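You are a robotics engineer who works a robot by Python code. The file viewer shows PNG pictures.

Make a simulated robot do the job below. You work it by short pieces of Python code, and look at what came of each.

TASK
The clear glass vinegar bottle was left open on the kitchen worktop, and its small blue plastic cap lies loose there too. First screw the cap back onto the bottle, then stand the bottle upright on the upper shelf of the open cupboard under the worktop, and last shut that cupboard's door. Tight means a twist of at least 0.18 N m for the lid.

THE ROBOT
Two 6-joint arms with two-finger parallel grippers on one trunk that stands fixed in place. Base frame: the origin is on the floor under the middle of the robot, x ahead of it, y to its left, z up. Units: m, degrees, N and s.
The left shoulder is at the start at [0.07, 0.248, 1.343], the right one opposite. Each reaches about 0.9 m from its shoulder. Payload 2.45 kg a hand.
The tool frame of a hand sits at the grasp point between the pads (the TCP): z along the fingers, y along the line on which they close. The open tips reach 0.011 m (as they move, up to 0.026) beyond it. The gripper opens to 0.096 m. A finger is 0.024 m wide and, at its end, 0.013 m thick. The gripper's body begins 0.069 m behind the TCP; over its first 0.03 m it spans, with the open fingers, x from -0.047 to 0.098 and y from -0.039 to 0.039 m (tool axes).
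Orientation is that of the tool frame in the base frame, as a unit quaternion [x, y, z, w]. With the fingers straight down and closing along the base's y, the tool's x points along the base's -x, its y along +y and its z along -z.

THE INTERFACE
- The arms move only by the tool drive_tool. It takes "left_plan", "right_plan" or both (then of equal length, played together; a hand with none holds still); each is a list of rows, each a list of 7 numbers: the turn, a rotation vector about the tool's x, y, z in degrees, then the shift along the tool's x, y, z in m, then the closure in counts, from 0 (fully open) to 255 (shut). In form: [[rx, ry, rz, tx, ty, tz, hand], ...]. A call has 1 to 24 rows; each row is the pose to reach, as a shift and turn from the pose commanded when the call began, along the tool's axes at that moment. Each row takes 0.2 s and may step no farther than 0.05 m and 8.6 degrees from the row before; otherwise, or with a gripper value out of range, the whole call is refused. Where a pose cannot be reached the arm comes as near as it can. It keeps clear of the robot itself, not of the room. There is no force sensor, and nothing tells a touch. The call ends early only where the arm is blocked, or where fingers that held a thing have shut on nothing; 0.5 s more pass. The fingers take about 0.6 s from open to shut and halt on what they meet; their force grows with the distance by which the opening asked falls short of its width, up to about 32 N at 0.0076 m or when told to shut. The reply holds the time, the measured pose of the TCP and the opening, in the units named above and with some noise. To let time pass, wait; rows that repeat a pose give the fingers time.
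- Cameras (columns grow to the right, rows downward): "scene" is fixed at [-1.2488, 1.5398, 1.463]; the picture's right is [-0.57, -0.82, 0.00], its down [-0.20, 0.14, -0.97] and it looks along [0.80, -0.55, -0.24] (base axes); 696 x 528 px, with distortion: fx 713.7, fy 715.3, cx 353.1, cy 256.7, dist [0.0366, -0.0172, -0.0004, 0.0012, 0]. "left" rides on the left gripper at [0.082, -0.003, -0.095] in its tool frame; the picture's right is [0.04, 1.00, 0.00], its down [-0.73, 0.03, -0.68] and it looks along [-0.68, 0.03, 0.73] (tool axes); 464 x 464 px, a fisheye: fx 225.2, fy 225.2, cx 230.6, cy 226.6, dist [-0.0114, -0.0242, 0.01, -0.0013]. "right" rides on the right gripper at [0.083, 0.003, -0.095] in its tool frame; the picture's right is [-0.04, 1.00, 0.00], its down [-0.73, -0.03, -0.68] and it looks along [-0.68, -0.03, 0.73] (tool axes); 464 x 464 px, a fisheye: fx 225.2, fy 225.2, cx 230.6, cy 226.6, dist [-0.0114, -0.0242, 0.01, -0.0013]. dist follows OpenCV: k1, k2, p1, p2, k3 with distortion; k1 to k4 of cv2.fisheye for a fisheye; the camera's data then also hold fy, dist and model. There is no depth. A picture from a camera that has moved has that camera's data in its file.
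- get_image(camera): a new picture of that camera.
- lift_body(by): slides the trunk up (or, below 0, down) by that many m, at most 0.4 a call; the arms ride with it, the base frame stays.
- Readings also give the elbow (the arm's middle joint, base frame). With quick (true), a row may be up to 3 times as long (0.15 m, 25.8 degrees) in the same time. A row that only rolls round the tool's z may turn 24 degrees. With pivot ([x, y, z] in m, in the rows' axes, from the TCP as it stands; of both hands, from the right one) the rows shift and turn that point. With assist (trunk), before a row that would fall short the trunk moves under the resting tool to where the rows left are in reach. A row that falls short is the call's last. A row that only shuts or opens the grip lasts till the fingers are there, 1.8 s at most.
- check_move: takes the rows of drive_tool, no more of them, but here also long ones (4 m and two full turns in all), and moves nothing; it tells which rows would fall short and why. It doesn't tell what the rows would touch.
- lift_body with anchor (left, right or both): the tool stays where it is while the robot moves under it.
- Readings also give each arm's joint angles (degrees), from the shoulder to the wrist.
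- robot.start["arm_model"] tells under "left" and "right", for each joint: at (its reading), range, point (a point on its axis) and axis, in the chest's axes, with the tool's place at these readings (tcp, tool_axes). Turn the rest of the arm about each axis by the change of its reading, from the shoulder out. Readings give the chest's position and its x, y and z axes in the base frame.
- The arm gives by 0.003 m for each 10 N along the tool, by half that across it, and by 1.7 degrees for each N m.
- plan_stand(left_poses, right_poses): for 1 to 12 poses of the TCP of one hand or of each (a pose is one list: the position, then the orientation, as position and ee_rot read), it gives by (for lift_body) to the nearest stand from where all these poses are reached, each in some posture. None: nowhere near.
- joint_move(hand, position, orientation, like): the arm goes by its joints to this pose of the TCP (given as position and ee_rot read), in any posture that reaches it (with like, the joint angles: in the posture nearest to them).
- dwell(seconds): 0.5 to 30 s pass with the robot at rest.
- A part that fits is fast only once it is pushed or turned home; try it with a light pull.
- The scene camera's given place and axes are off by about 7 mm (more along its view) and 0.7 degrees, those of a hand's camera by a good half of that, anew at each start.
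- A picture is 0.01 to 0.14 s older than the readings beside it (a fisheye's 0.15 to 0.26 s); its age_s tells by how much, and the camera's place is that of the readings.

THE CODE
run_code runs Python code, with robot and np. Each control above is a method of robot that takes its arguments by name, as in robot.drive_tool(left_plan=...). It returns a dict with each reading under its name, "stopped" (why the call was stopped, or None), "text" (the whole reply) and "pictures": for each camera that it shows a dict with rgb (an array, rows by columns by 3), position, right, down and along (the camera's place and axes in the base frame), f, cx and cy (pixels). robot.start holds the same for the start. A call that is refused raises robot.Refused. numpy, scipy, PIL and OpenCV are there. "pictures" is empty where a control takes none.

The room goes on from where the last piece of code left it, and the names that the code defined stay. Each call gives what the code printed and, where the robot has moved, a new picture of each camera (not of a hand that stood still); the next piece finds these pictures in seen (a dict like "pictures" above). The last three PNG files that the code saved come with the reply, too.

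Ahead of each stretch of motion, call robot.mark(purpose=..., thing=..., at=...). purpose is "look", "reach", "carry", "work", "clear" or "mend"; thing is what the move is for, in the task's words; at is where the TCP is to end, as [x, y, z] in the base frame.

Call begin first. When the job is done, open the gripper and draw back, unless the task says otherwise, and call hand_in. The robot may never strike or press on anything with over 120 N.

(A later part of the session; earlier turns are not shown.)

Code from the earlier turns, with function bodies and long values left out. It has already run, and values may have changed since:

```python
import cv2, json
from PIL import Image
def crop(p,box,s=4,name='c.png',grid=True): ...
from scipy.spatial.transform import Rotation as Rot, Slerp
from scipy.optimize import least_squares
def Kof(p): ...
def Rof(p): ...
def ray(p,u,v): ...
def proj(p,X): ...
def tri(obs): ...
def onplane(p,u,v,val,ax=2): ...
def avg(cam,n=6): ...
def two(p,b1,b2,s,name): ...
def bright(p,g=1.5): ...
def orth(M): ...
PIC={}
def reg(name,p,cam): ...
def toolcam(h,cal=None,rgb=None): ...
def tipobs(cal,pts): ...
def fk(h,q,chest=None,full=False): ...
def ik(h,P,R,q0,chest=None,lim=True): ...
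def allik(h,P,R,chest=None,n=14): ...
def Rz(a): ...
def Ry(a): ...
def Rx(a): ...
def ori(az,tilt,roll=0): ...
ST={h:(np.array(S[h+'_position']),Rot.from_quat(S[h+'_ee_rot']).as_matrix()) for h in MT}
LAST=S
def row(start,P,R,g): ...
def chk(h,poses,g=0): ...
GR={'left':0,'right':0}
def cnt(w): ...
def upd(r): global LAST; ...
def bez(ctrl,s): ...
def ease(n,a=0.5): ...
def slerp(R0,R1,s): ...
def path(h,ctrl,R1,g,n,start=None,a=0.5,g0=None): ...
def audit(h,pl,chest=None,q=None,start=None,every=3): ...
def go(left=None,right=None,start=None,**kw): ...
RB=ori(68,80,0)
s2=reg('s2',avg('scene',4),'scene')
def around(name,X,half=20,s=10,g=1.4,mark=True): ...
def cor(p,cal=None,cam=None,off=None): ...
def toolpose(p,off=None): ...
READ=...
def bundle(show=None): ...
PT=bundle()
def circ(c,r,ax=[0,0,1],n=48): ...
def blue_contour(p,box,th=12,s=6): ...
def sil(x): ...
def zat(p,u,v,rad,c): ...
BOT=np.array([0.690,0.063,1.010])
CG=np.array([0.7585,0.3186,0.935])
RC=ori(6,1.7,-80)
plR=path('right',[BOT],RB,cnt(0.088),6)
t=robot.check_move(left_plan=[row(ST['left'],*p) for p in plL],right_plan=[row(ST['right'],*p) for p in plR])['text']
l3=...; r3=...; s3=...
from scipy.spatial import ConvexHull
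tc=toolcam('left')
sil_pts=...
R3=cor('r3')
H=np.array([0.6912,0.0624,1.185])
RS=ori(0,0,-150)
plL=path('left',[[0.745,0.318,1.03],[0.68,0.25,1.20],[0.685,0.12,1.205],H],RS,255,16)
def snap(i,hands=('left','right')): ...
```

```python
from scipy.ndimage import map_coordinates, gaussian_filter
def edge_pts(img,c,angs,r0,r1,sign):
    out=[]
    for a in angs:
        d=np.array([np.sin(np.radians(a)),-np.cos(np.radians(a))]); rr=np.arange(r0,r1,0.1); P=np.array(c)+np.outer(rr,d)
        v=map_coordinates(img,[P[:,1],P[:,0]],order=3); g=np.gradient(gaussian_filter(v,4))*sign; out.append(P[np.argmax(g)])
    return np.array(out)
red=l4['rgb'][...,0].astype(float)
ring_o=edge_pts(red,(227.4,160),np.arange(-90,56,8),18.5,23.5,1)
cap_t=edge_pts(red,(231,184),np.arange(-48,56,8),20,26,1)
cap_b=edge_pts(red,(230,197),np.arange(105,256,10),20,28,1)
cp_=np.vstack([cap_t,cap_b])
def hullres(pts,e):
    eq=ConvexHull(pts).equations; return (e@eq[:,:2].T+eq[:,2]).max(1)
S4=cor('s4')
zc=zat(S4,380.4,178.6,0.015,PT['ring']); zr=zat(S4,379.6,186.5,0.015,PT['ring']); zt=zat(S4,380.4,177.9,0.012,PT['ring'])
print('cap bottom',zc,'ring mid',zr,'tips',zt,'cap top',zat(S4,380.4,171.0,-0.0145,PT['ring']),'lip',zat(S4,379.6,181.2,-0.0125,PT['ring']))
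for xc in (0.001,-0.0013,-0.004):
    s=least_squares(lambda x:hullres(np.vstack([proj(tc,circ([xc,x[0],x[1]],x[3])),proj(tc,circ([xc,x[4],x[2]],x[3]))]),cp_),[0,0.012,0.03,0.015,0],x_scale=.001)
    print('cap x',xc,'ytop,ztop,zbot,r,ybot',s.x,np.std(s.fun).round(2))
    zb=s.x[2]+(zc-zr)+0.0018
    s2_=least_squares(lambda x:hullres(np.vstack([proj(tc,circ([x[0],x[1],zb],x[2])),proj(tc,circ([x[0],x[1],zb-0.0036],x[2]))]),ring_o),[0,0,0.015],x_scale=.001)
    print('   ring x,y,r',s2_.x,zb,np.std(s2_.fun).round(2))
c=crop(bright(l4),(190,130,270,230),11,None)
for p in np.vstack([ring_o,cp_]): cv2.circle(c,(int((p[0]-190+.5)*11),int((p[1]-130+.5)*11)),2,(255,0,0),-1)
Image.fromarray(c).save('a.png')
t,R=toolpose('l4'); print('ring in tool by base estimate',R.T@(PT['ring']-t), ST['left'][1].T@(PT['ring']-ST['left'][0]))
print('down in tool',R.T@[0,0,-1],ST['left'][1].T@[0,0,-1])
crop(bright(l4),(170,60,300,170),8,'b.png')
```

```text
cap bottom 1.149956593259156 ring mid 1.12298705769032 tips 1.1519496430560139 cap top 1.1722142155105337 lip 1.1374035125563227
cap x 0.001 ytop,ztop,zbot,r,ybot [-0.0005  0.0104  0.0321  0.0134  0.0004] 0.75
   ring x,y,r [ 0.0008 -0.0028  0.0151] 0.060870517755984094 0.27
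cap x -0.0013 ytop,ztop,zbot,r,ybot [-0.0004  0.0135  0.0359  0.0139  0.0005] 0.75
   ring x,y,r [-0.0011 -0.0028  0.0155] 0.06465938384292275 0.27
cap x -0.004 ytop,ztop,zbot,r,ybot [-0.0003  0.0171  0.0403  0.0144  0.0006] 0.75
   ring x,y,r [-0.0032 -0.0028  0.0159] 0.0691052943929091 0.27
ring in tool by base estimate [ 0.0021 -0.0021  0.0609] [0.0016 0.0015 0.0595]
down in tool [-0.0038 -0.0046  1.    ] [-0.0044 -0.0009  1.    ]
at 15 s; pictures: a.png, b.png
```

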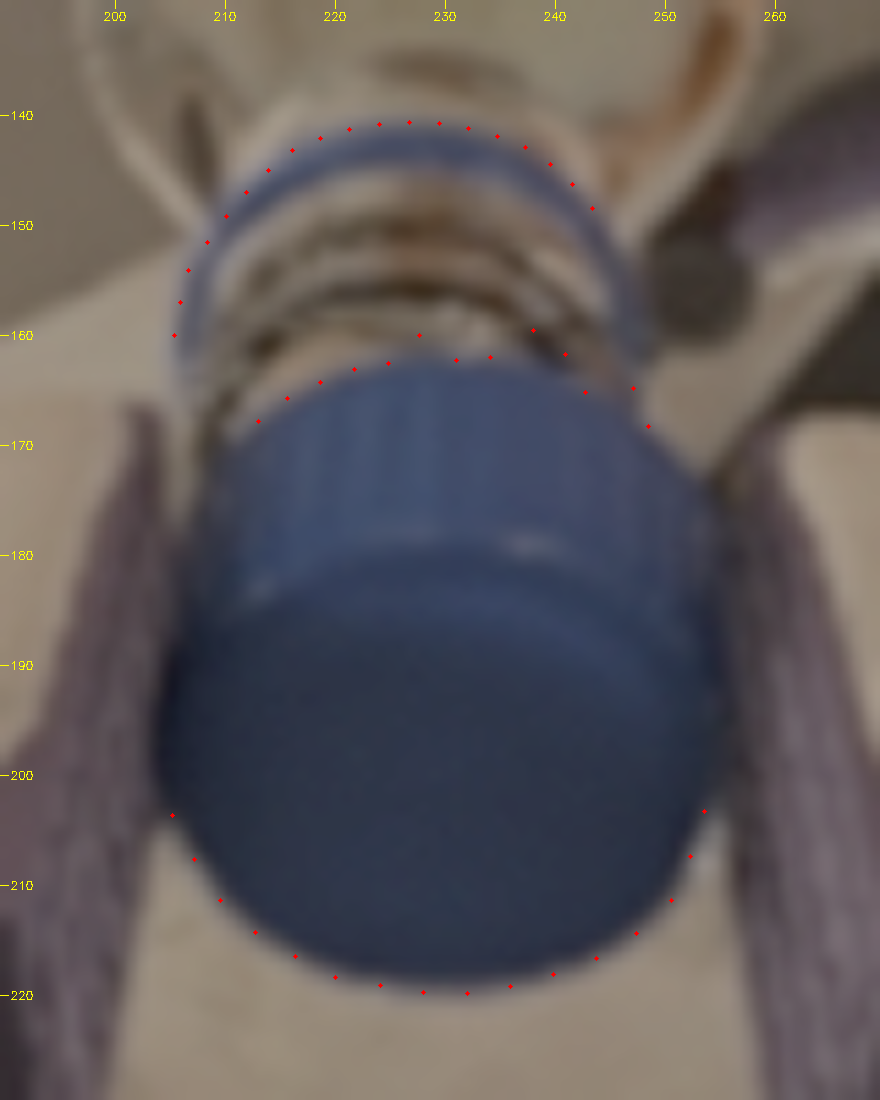

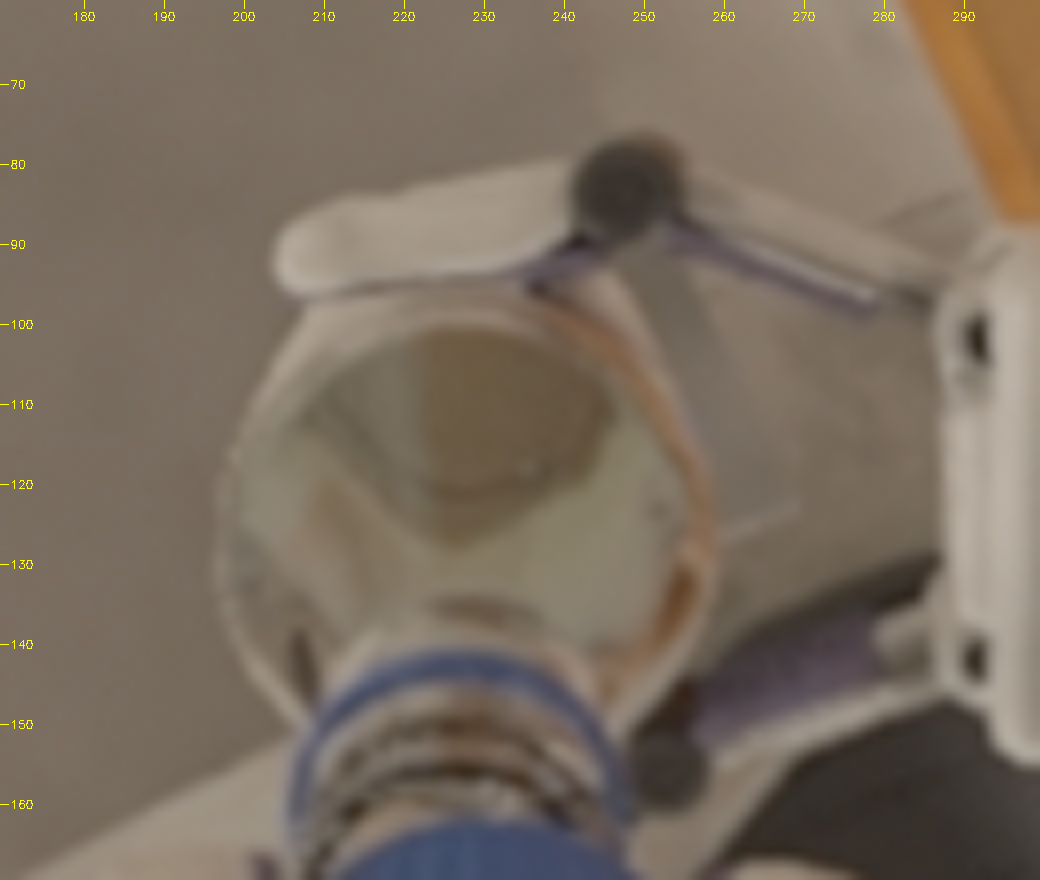

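```python
def rel(h,rows,**kw):
    r=upd(robot.drive_tool(**{h+'_plan':[[float(v) for v in x[:6]]+[int(x[6])] for x in rows]},**kw)); GR[h]=int(rows[-1][6]); print(r['text']); return r
robot.mark(purpose='carry',thing='small blue plastic cap',at=[0.690,0.065,1.161])
r=rel('left',[[0.1,-0.1,0,0.0007,-0.0019,0.004,255],[0.15,-0.2,0,0.0012,-0.0027,0.009,255]])
snap(5,('left',))
crop(bright(l5),(190,130,270,230),11,'a.png'); crop(bright(s5),(355,150,405,200),20,'b.png')
def ringfit(p,c,r=0.0151,angs=np.arange(-80,56,8)):
    e=edge_pts(p['rgb'][...,0].astype(float),c,angs,19,25,1)
    s=least_squares(lambda x:hullres(np.vstack([proj(tc,circ([x[0],x[1],x[2]],r)),proj(tc,circ([x[0],x[1],x[2]-0.0036],r))]),e),[0,0,0.05],x_scale=.001,loss='soft_l1',f_scale=.3)
    print('ring',s.x,np.std(s.fun).round(2)); return e
e=ringfit(l5,(230.5,166))
s_=least_squares(lambda x:hullres(np.vstack([proj(tc,circ([x[0],x[1],0.0519],0.0151)),proj(tc,circ([x[0],x[1],0.0483],0.0151))]),e),[0,0],x_scale=.001,loss='soft_l1',f_scale=.3); print(s_.x,np.std(s_.fun))
```

```text
clock: 15.8
left_position: [0.6914, 0.0647, 1.1739]
left_ee_rot: [0.966, -0.258, 0.003, -0.003]
left_grip_width: 0.031
left_joint angles: [125.9, -16.8, 0.0, 39.6, 9.4, -84.6, 163.1]
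left_elbow: [0.3776, 0.1394, 1.3809]
right_position: [0.6888, 0.0638, 1.0109]
right_ee_rot: [-0.43, 0.634, 0.362, 0.531]
right_grip_width: 0.0634
right_joint angles: [111.5, -15.3, 0.0, 79.0, 118.6, -67.3, -149.2]
right_elbow: [0.4192, -0.1499, 1.2995]
left joints allow a turn about the tool's z of: [330.0, 0.0]
trunk travel left (down, up): [-0.677, 0.163]
chest position: [0.0054, 0.0006, 1.1932]
chest axes: [[1.0, 0.0, -0.0049], [0.0, 1.0, -0.0001], [0.0049, 0.0001, 1.0]]
l5 [0.6912 0.0638 1.1753] tool z [ 0.0046  0.0023 -1.    ]
ring [-0.0071  0.0003  0.0696] 1.44
[0.0004 0.001 ] 1.629966376928411
at 16 s; pictures: scene, left, a.png, b.png
```

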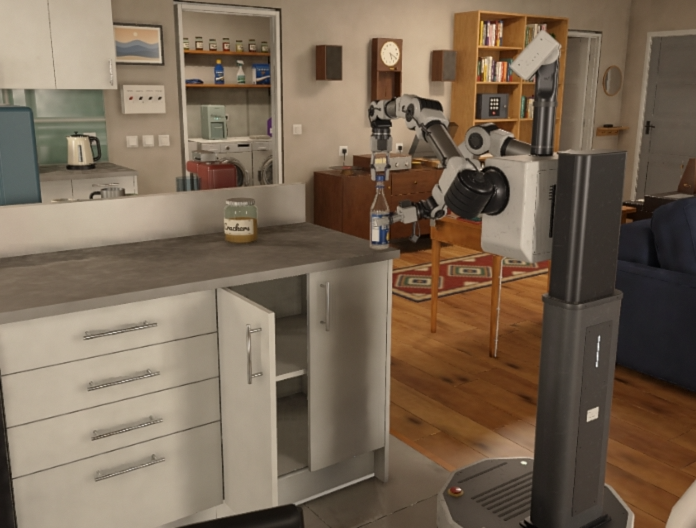

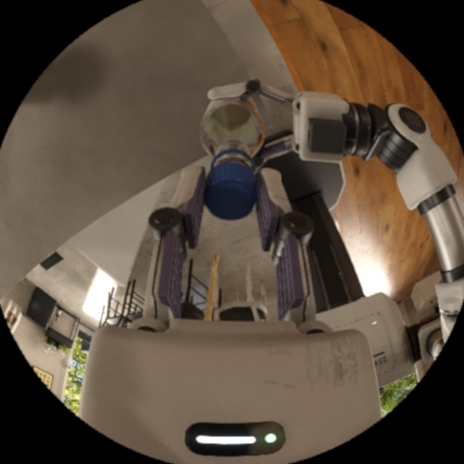

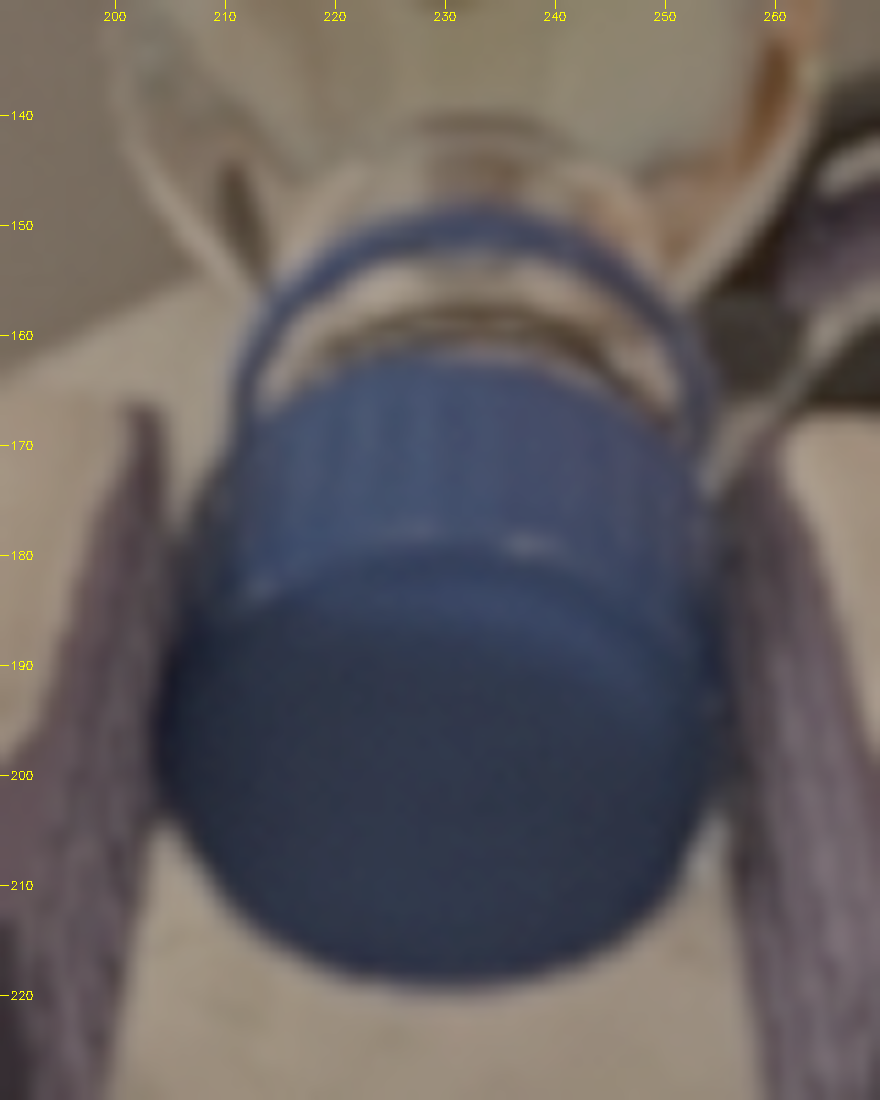

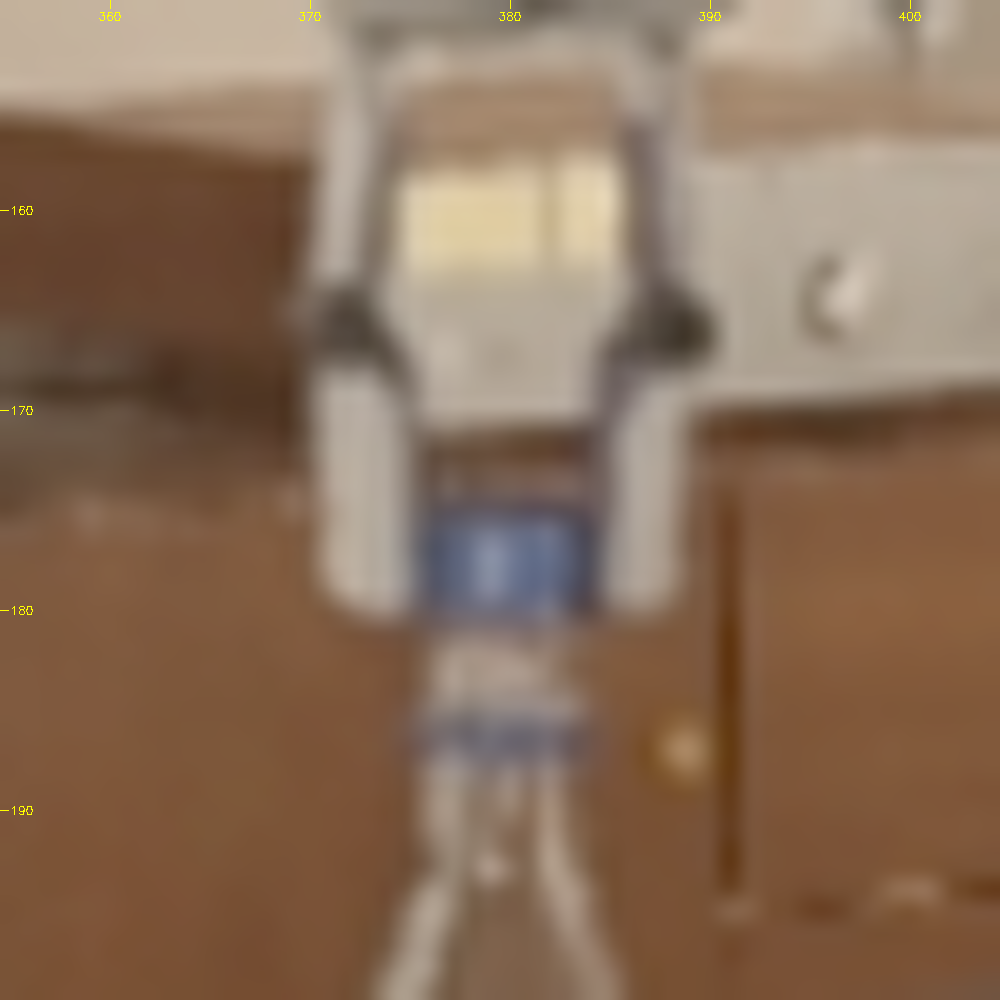

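```python
def ringxy(p,c,z,angs=np.arange(-80,50,8),r0=20.5,r1=24.5):
    e=edge_pts(p['rgb'][...,0].astype(float),c,angs,r0,r1,1)
    s_=least_squares(lambda x:hullres(np.vstack([proj(tc,circ([x[0],x[1],z],0.0151)),proj(tc,circ([x[0],x[1],z-0.0036],0.0151))]),e),[0,0],x_scale=.001,loss='soft_l1',f_scale=.3); print('ring',z,s_.x,s_.fun.round(1)); return s_.x
ringxy(l5,(232.7,170),0.0527)
im=l5['rgb'].astype(float); bl=(im[...,0]-im[...,2])/(im.sum(2)+1)
e=edge_pts(bl,(231,184),np.arange(-40,48,8),20,26,1)
for r0 in (0.014,0.015):
    s_=least_squares(lambda x:hullres(proj(tc,circ([x[0],x[1],0.0321],r0)),e),[0,0],x_scale=.001,loss='soft_l1',f_scale=.3); print('cap',s_.x,s_.fun.round(1))
print(proj(tc,[[0,0,0.01],[0.015,0,0.032],[0,0,0.0527],[0.015,0,0.0527]]))
```

```text
ring 0.0527 [-0.0014  0.0011] [ 0.1  0.1  0.  -0.1 -0.5 -0.1 -0.1  0.1  0.  -0.1  0.4  0.1  0.1  0.2 -0.  -0.  -0.4]
cap [-0.0004 -0.0003] [-0.1 -0.1  0.4  0.5  0.5 -0.5 -0.5 -0.2 -0.3  0.1  1.6]
cap [-0.0015 -0.0002] [-0.2 -0.1  0.5  0.7  0.6 -0.3 -0.4 -0.1 -0.3 -0.   1.3]
[[230.4296 203.0098]
 [231.7271 159.9289]
 [230.7248 166.1037]
 [231.7236 146.4191]]
at 16 s; pictures: none, as the robot has not moved
```

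```python
r=rel('left',[[0,0,0,-0.0003,0.0008,0.004,255],[0,0,0,-0.0003,0.0008,0.009,255],[0,0,0,-0.0003,0.0008,0.0125,255]])
snap(6)
crop(bright(l6),(190,130,270,230),11,'a.png'); crop(bright(s6),(355,150,405,200),20,'b.png')
```

```text
clock: 16.8
left_position: [0.6919, 0.066, 1.1594]
left_ee_rot: [0.966, -0.257, 0.003, -0.002]
left_grip_width: 0.031
left_joint angles: [125.9, -17.1, 0.0, 42.1, 9.7, -82.1, 162.8]
left_elbow: [0.3779, 0.1408, 1.3801]
right_position: [0.6888, 0.0639, 1.0109]
right_ee_rot: [-0.43, 0.635, 0.361, 0.53]
right_grip_width: 0.0634
right_joint angles: [111.5, -15.3, 0.0, 79.0, 118.6, -67.3, -149.2]
right_elbow: [0.4192, -0.1499, 1.2995]
left joints allow a turn about the tool's z of: [330.0, -10.0]
trunk travel left (down, up): [-0.677, 0.163]
chest position: [0.0055, 0.0007, 1.1932]
chest axes: [[1.0, 0.0, -0.005], [0.0, 1.0, -0.0003], [0.005, 0.0003, 1.0]]
l6 [0.6905 0.0635 1.1609] tool z [ 0.0043  0.0018 -1.    ]
r6 [0.6893 0.0633 1.0123] tool z [ 0.3643  0.9147 -0.175 ]
at 17 s; pictures: scene, left, a.png, b.png
```

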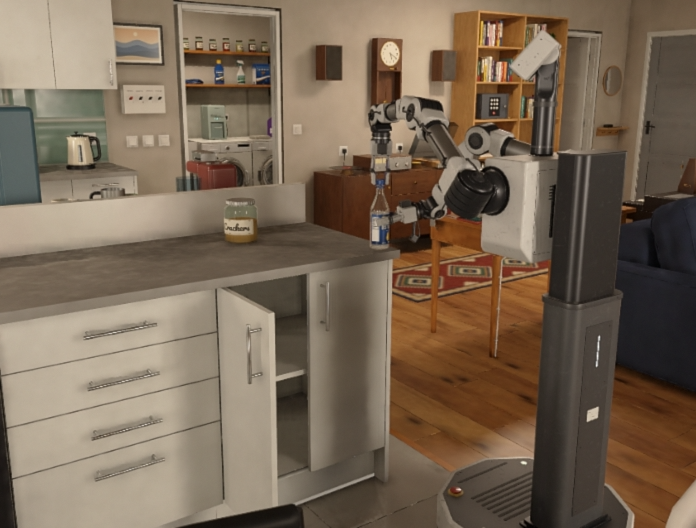

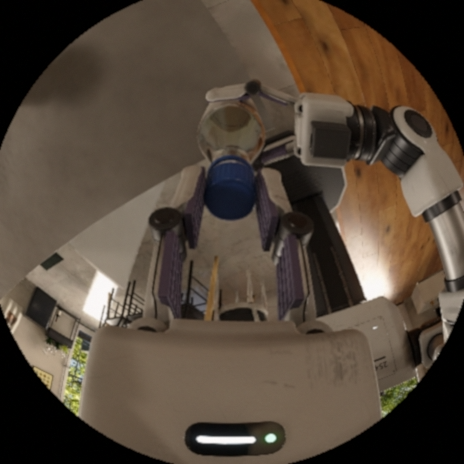

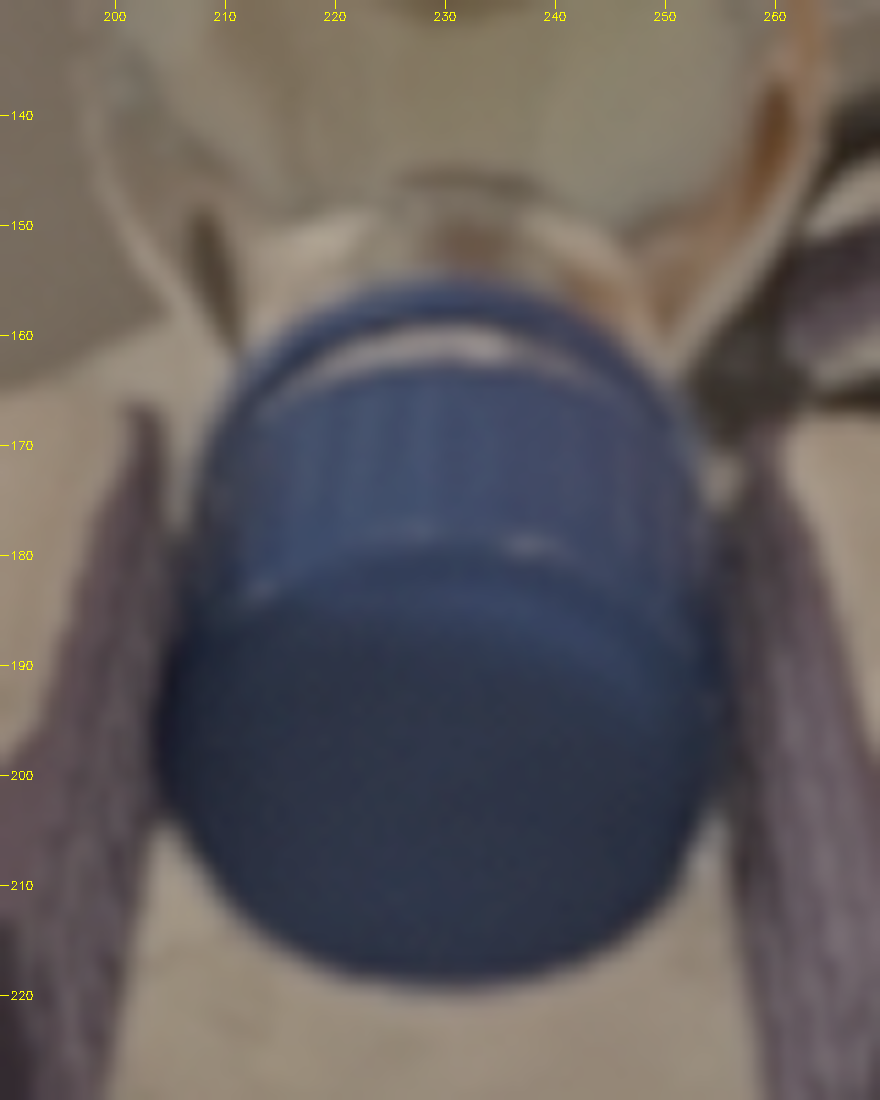

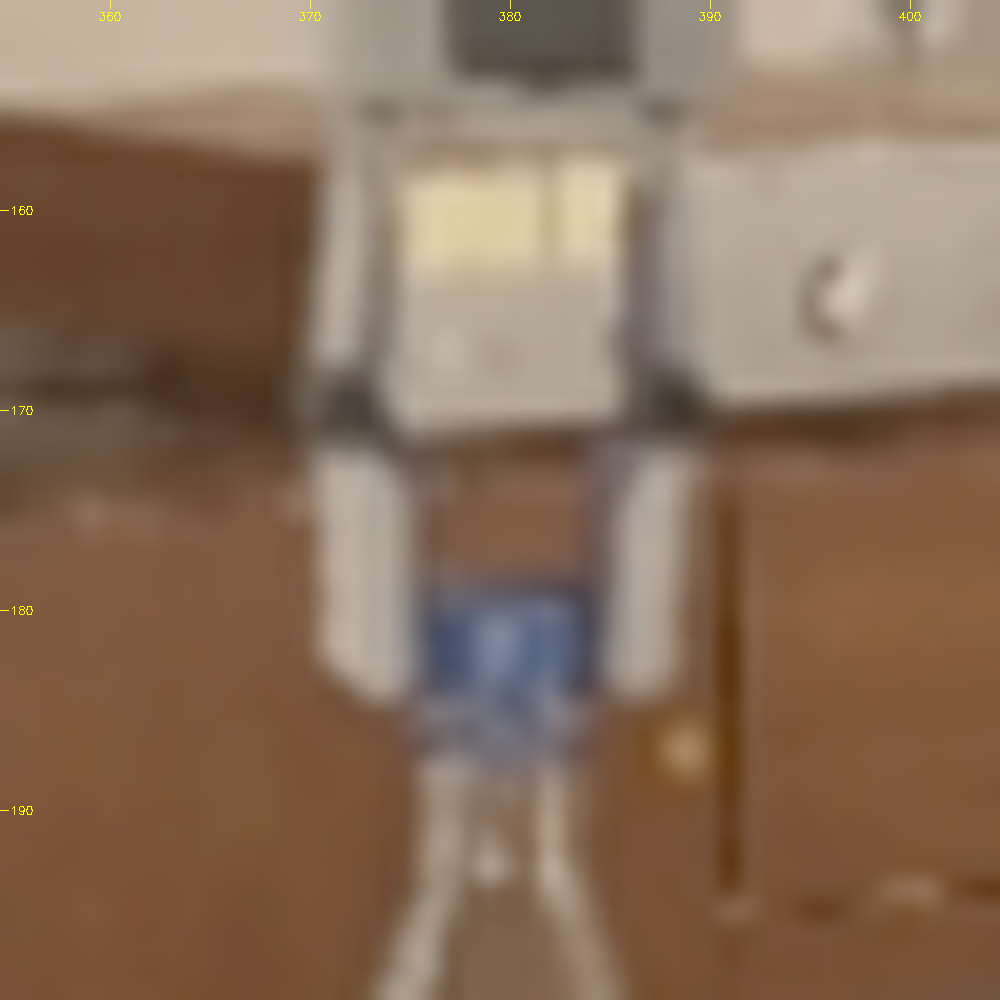

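```python
robot.mark(purpose='work',thing='screw the small blue plastic cap onto the vinegar bottle',at=[0.691,0.064,1.156])
rows=[[0,0,0,0,0,0.0025,255]]+[[0,0,a,0,0,0.0025+0.003*a/360,255] for a in (10,26,44,62,80,98,116,134,150)]
r=rel('left',rows)
snap(7)
crop(bright(l7),(190,130,270,230),11,'a.png'); crop(bright(s7),(355,150,405,200),20,'b.png')
Image.fromarray(np.hstack([crop(bright(r6),(140,0,330,320),3,None),crop(bright(r7),(140,0,330,320),3,None)])).save('c.png')
```

```text
clock: 19.5
left_position: [0.6907, 0.0644, 1.157]
left_ee_rot: [0.002, 1.0, -0.005, -0.003]
left_grip_width: 0.031
left_joint angles: [125.4, -16.8, 0.0, 41.7, 10.3, -82.5, 12.2]
left_elbow: [0.3804, 0.1407, 1.3759]
right_position: [0.6906, 0.0635, 1.0111]
right_ee_rot: [-0.427, 0.635, 0.365, 0.53]
right_grip_width: 0.0634
right_joint angles: [111.4, -15.2, 0.0, 78.8, 118.6, -67.4, -148.7]
right_elbow: [0.4192, -0.1515, 1.2978]
left joints allow a turn about the tool's z of: [180.0, -160.0]
trunk travel left (down, up): [-0.677, 0.163]
chest position: [0.0052, 0.0005, 1.1932]
chest axes: [[1.0, 0.0, -0.0048], [0.0, 1.0, -0.0001], [0.0048, 0.0001, 1.0]]
l7 [0.6892 0.0625 1.1577] tool z [-0.0036 -0.0085 -1.    ]
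r7 [0.6893 0.0627 1.0114] tool z [ 0.3667  0.9141 -0.1731]
at 20 s; pictures: scene, left, a.png, b.png, c.png
```

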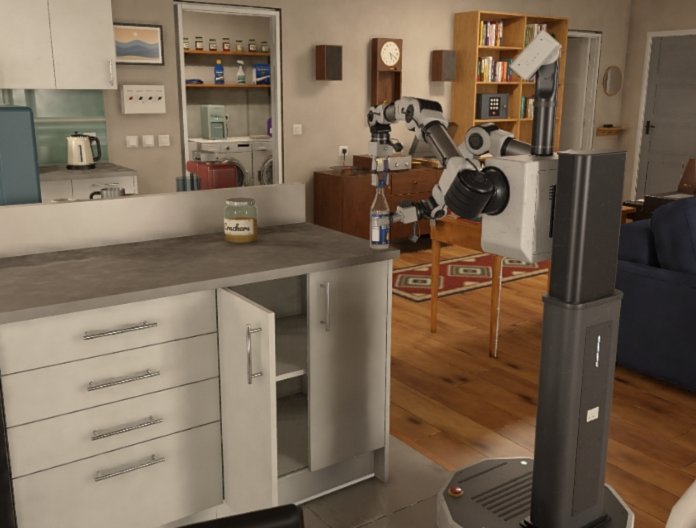

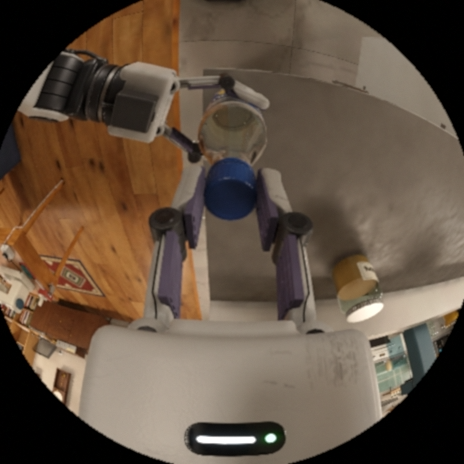

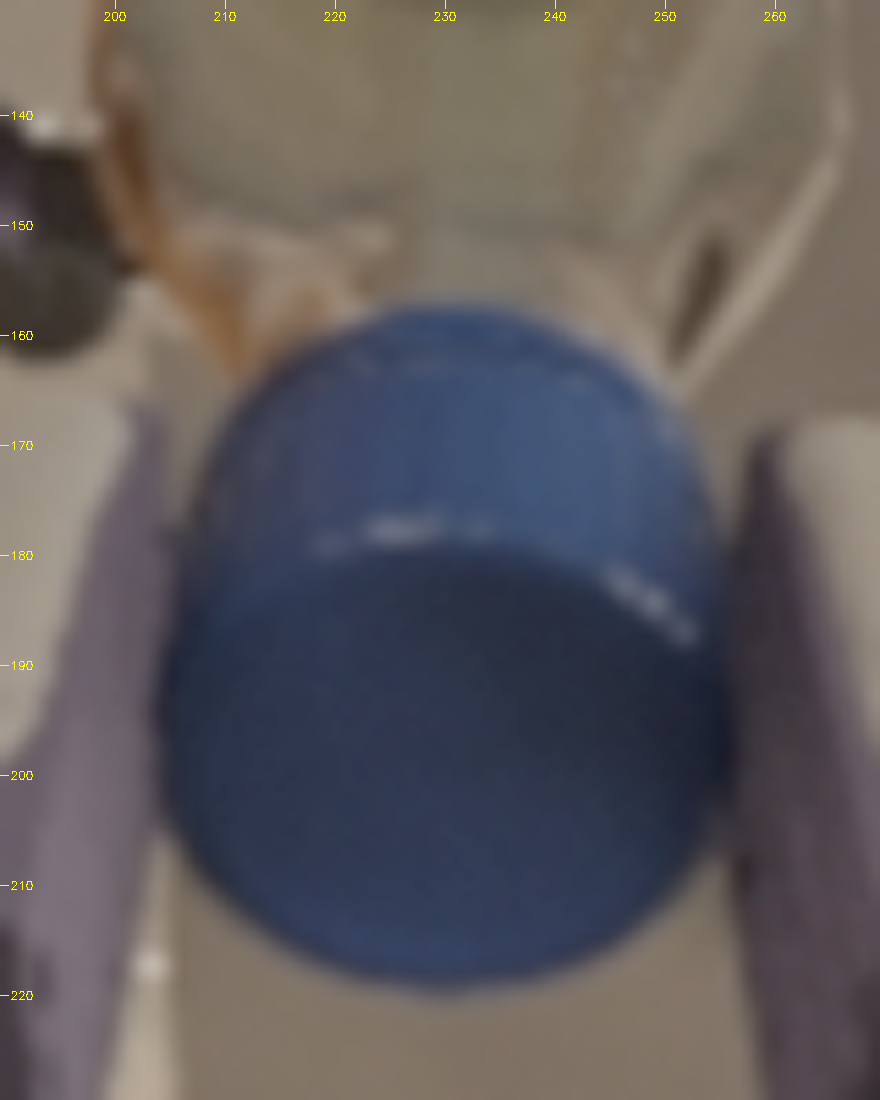

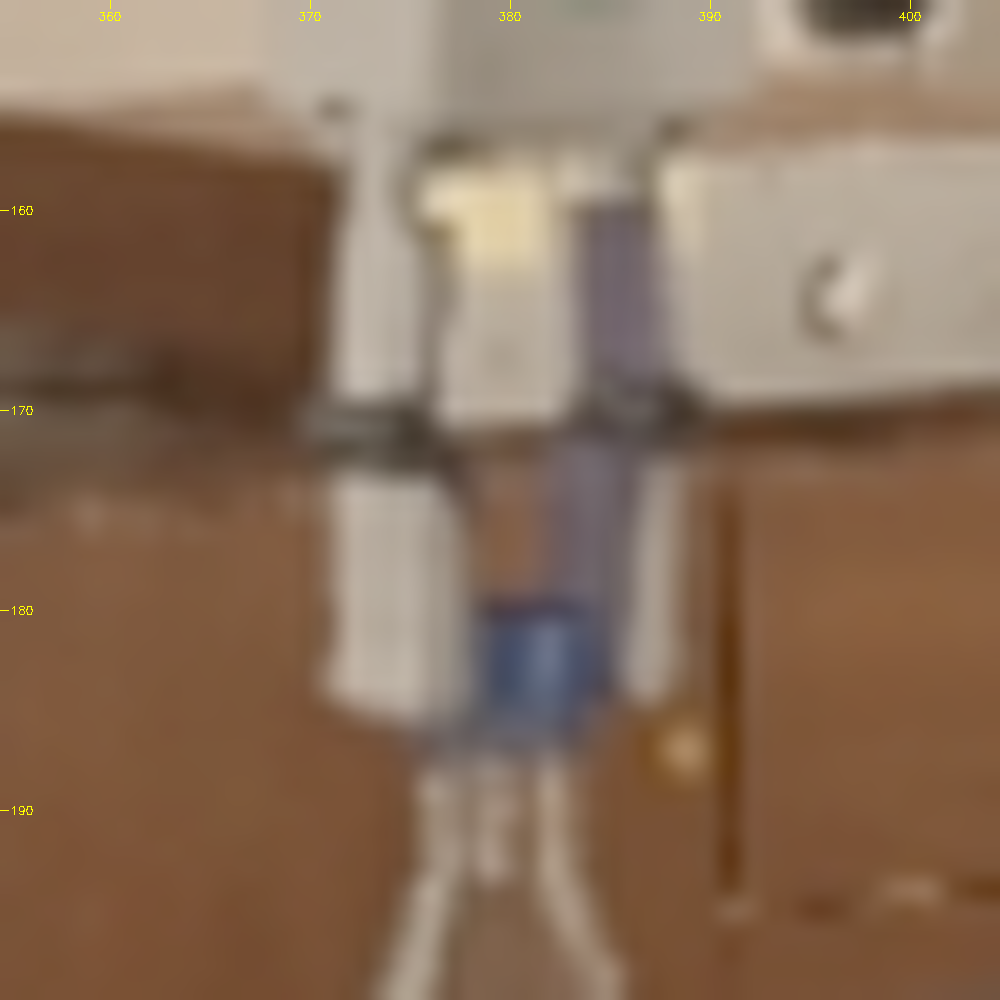

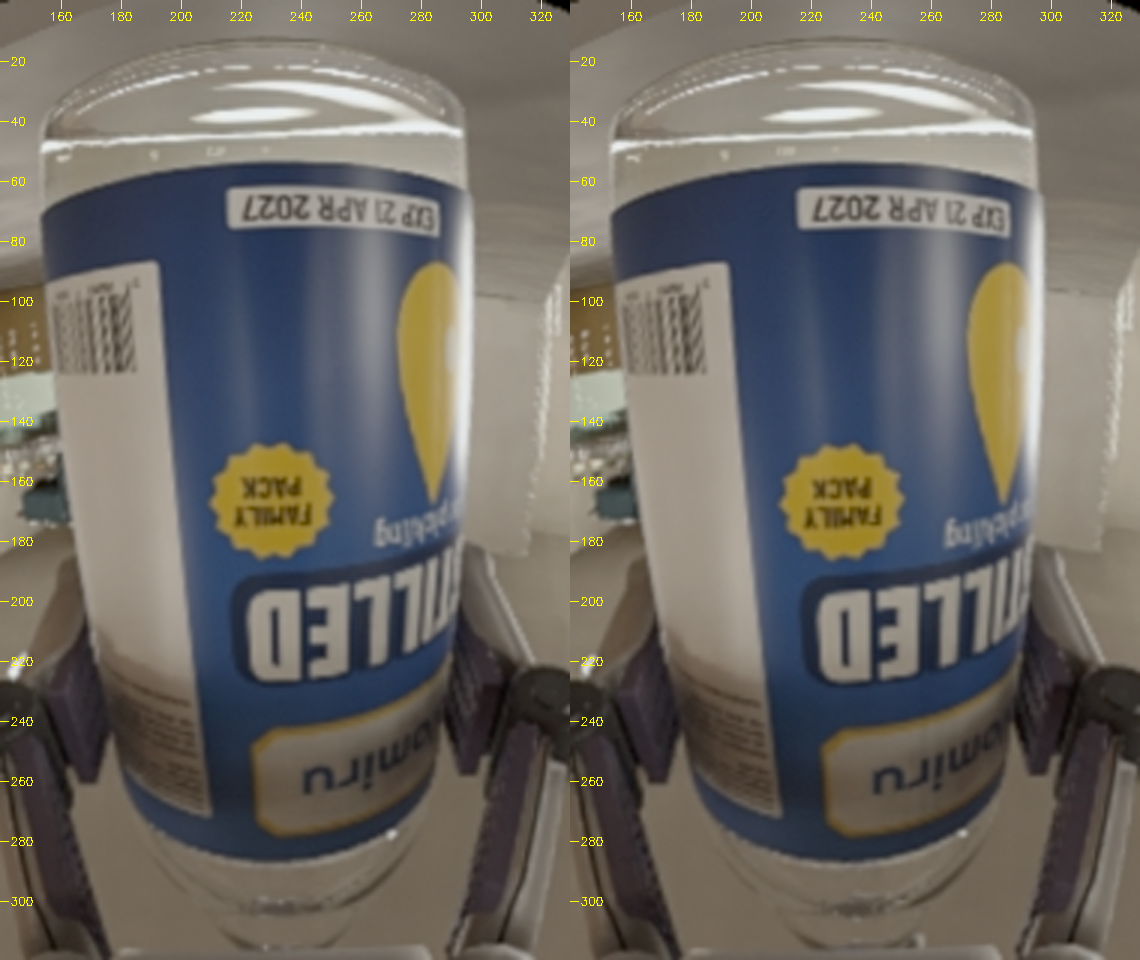

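```python
def gray(p): return cv2.cvtColor(p['rgb'],cv2.COLOR_RGB2GRAY).astype(np.float32)
def shift(a,b,box):
    x0,y0,x1,y1=box; W=np.array([[1,0,x0],[0,1,y0]],np.float32)
    cc,W=cv2.findTransformECC(gray(a)[y0:y1,x0:x1].copy(),gray(b),W,cv2.MOTION_TRANSLATION,(3,100,1e-6),None,3)
    return W[:,2]-[x0,y0]
BG=[(345,128,395,165),(400,105,440,180),(420,200,452,238),(40,170,80,205),(95,140,150,185),(330,85,355,135)]
def rrot(a,b):
    A=[];B=[]
    for bx in BG:
        c=np.array([(bx[0]+bx[2])/2,(bx[1]+bx[3])/2]); d=shift(a,b,bx); A.append(ray(a,*c)[1]); B.append(ray(a,*(c+d))[1])
    return np.degrees(Rot.align_vectors(A,B)[0].as_rotvec()).round(3), shift(a,b,(205,140,260,230)).round(2)
print('r3->r6',rrot(r3,r6),'r6->r7',rrot(r6,r7))
r=rel('left',[[0,0,a,0,0,0.0025*a/360,255] for a in (14,32,50,68,86,104,120)])
snap(8); print('r6->r8',rrot(r6,r8))
crop(bright(l8),(190,130,270,230),11,'a.png'); crop(bright(s8),(355,150,405,200),20,'b.png')
```

```text
r3->r6 (array([ 0.034, -0.103, -0.005]), array([-0.  ,  0.03])) r6->r7 (array([ 0.434,  0.276, -0.13 ]), array([0.  , 0.36]))
clock: 21.4
left_position: [0.6892, 0.0656, 1.1554]
left_ee_rot: [0.864, 0.504, -0.002, -0.004]
left_grip_width: 0.031
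left_joint angles: [125.2, -16.9, 0.0, 41.6, 9.6, -82.7, -106.7]
left_elbow: [0.3838, 0.1394, 1.3774]
right_position: [0.6902, 0.0636, 1.0109]
right_ee_rot: [-0.426, 0.636, 0.358, 0.534]
right_grip_width: 0.0634
right_joint angles: [111.7, -15.5, 0.0, 79.5, 119.6, -67.2, -149.8]
right_elbow: [0.4207, -0.1465, 1.2978]
left joints allow a turn about the tool's z of: [60.0, -280.0]
trunk travel left (down, up): [-0.677, 0.163]
chest position: [0.0054, 0.0007, 1.1932]
chest axes: [[1.0, 0.0, -0.0049], [0.0, 1.0, -0.0002], [0.0049, 0.0002, 1.0]]
l8 [0.6894 0.0662 1.1568] tool z [-0.0076  0.0015 -1.    ]
r8 [0.6884 0.0631 1.0119] tool z [ 0.3763  0.9099 -0.1744]
r6->r8 (array([ 0.121, -0.069, -0.642]), array([0.05, 0.24]))
at 21 s; pictures: scene, right, left, a.png, b.png
```

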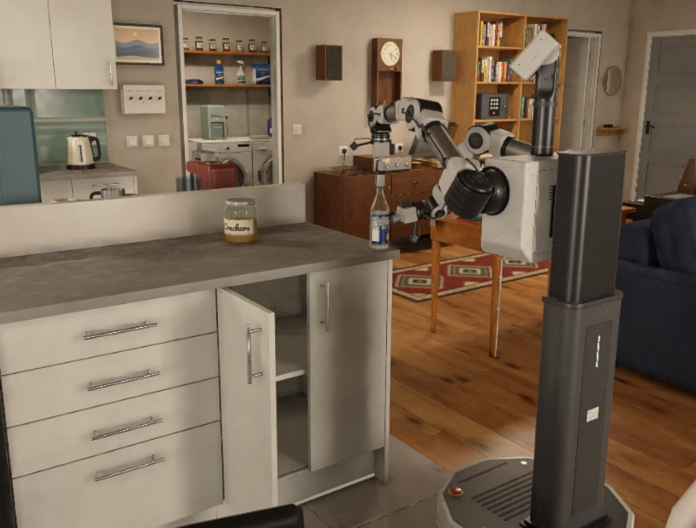

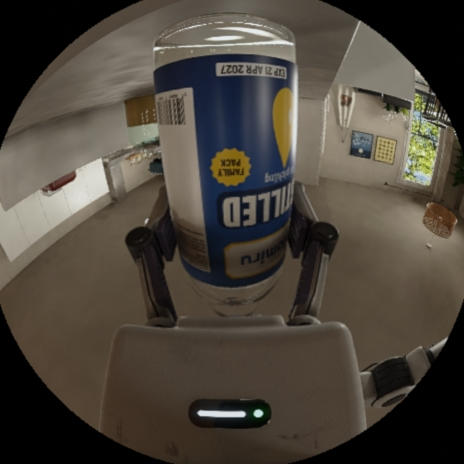

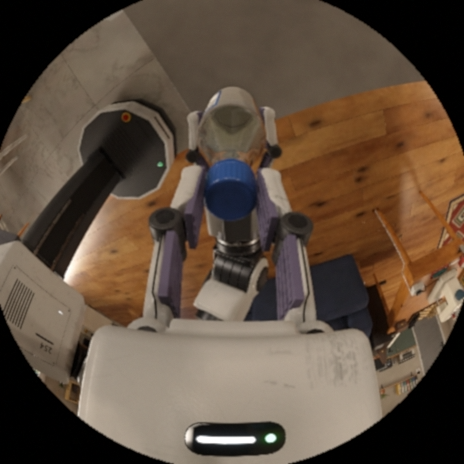

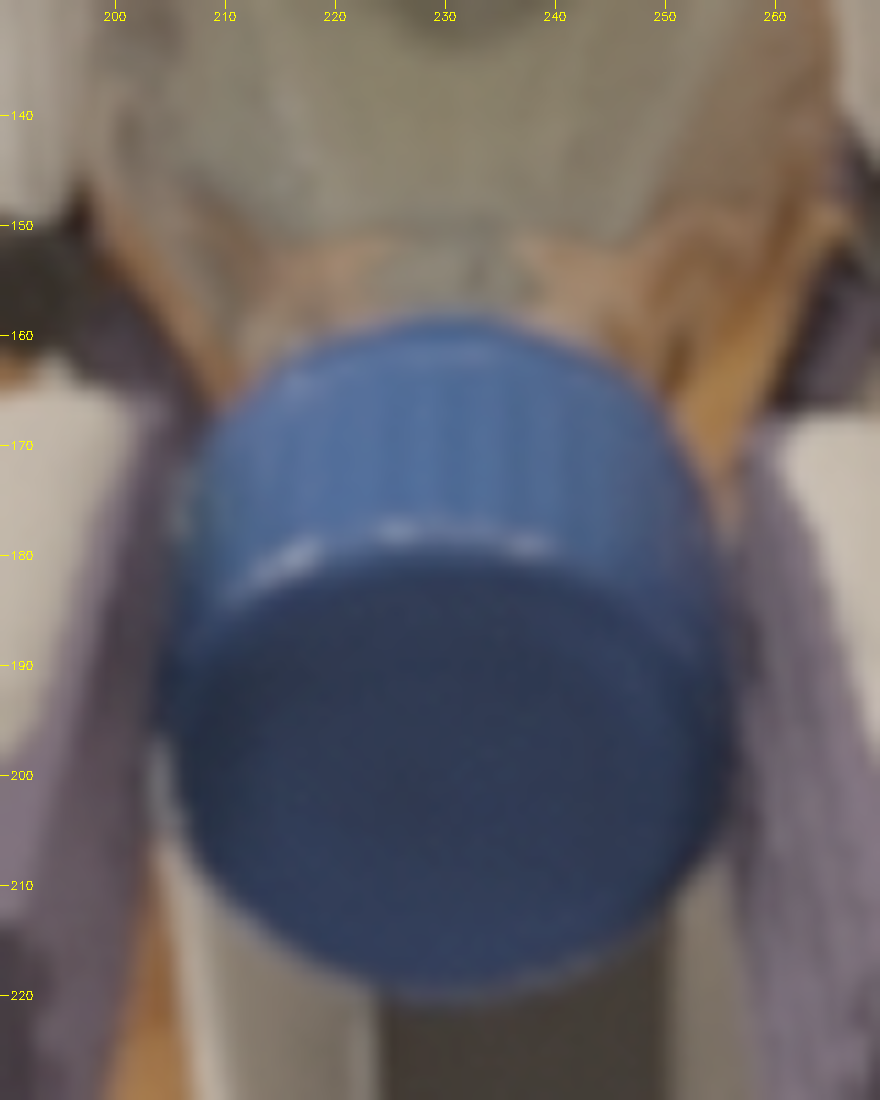

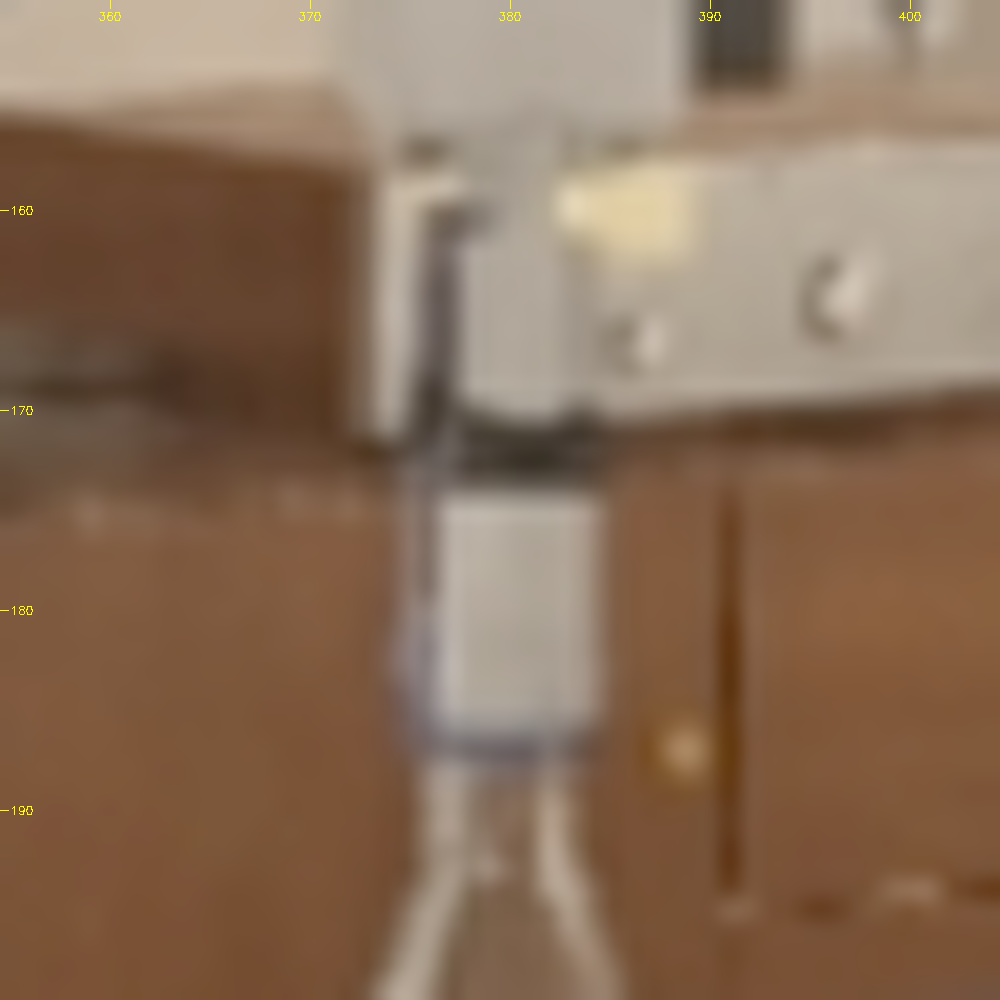

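```python
def ribs(p):
    th=np.radians(np.arange(-50,50,0.5)); g=p['rgb'].astype(float).sum(2); out=[]
    for z in np.arange(0.019,0.0285,0.001):
        u=proj(tc,np.stack([-0.0005+0.0147*np.cos(th),0.0147*np.sin(th),np.full_like(th,z)],1)); out.append(map_coordinates(g,[u[:,1],u[:,0]],order=3))
    v=np.mean(out,0); v=v-gaussian_filter(v,10); return np.degrees(th),v
def ribinfo(p,per=None):
    t,v=ribs(p); w=np.hanning(len(t)); ps=np.arange(7,16,0.1); F=np.array([(w*v*np.exp(-2j*np.pi*t/q)).sum() for q in ps]); k=np.argmax(abs(F))
    q=per or ps[k]; f=(w*v*np.exp(-2j*np.pi*t/q)).sum(); return round(ps[k],1),round(abs(f)),round(-np.angle(f)/2/np.pi*q,2)
def plotribs(ps,name):
    im=np.full((130*len(ps),1000,3),255,np.uint8)
    for i,p in enumerate(ps):
        t,v=ribs(p); cv2.polylines(im,[np.stack([(t+50)*10,130*i+65-v/abs(v[30:-30]).max()*50],1).astype(np.int32)],False,(0,0,200),2)
    for x in range(0,1000,100): cv2.line(im,(x,0),(x,im.shape[0]),(180,180,180),1)
    Image.fromarray(im).save(name)
for n in ('l3','l4','l6','l7','l8'): print(n,ribinfo(PIC[n]))
plotribs([l3,l4,l6,l7,l8],'a.png')
```

```text
l3 (np.float64(11.9), 287, np.float64(-2.07))
l4 (np.float64(13.2), 189, np.float64(6.26))
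l6 (np.float64(13.3), 175, np.float64(6.51))
l7 (np.float64(12.4), 87, np.float64(-2.12))
l8 (np.float64(11.9), 295, np.float64(4.5))
at 21 s; pictures: a.png
```

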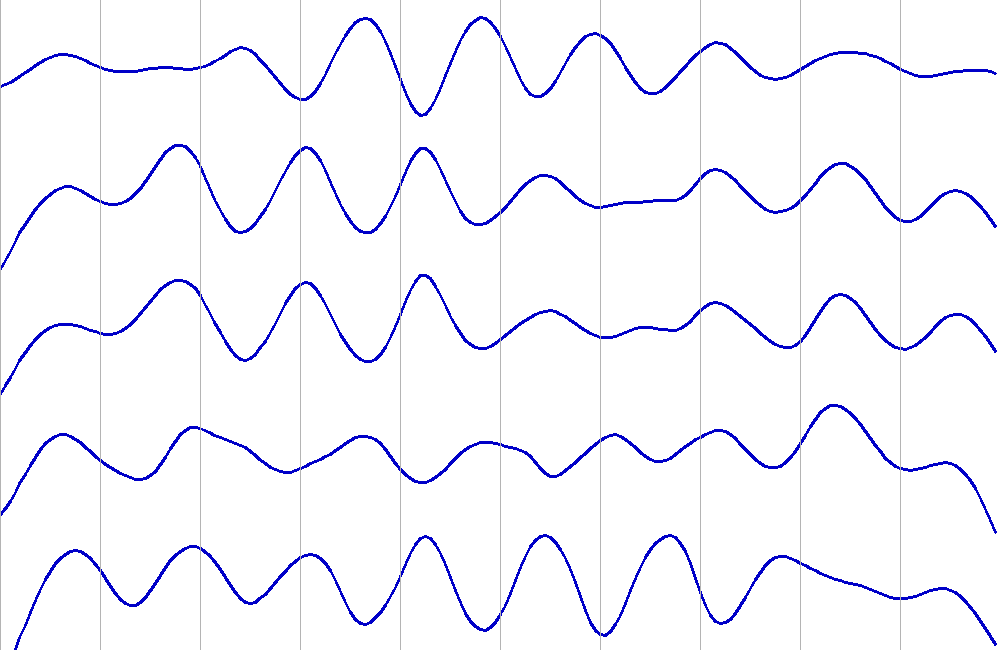

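```python
r=rel('left',[[0,0,a,0,0,0.0015*a/360,255] for a in (9,19,27)])
snap(9); print('r6->r9',rrot(r6,r9)); print(ribinfo(l8,12),ribinfo(l9,12))
crop(bright(l9),(190,130,270,230),11,'b.png'); plotribs([l3,l6,l8,l9],'a.png')
```

```text
clock: 22.4
left_position: [0.6919, 0.0648, 1.1552]
left_ee_rot: [0.956, 0.293, -0.002, -0.001]
left_grip_width: 0.031
left_joint angles: [125.4, -17.0, 0.0, 41.8, 9.8, -82.3, -133.2]
left_elbow: [0.3788, 0.1395, 1.3763]
right_position: [0.6903, 0.0634, 1.0109]
right_ee_rot: [-0.424, 0.639, 0.357, 0.533]
right_grip_width: 0.0634
right_joint angles: [111.8, -15.6, 0.0, 79.9, 120.1, -67.1, -149.8]
right_elbow: [0.4169, -0.1463, 1.3005]
left joints allow a turn about the tool's z of: [30.0, -300.0]
trunk travel left (down, up): [-0.677, 0.163]
chest position: [0.0055, 0.0006, 1.1932]
chest axes: [[1.0, 0.0, -0.005], [0.0, 1.0, -0.0002], [0.005, 0.0002, 1.0]]
l9 [0.6904 0.0645 1.156 ] tool z [-0.0031 -0.0015 -1.    ]
r9 [0.6888 0.0629 1.0115] tool z [ 0.3827  0.9068 -0.1768]
r6->r9 (array([-0.017,  0.141, -1.127]), array([ 0.09, -0.02]))
(np.float64(11.9), 295, np.float64(4.54)) (np.float64(12.4), 359, np.float64(5.11))
at 22 s; pictures: scene, left, b.png, a.png
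```

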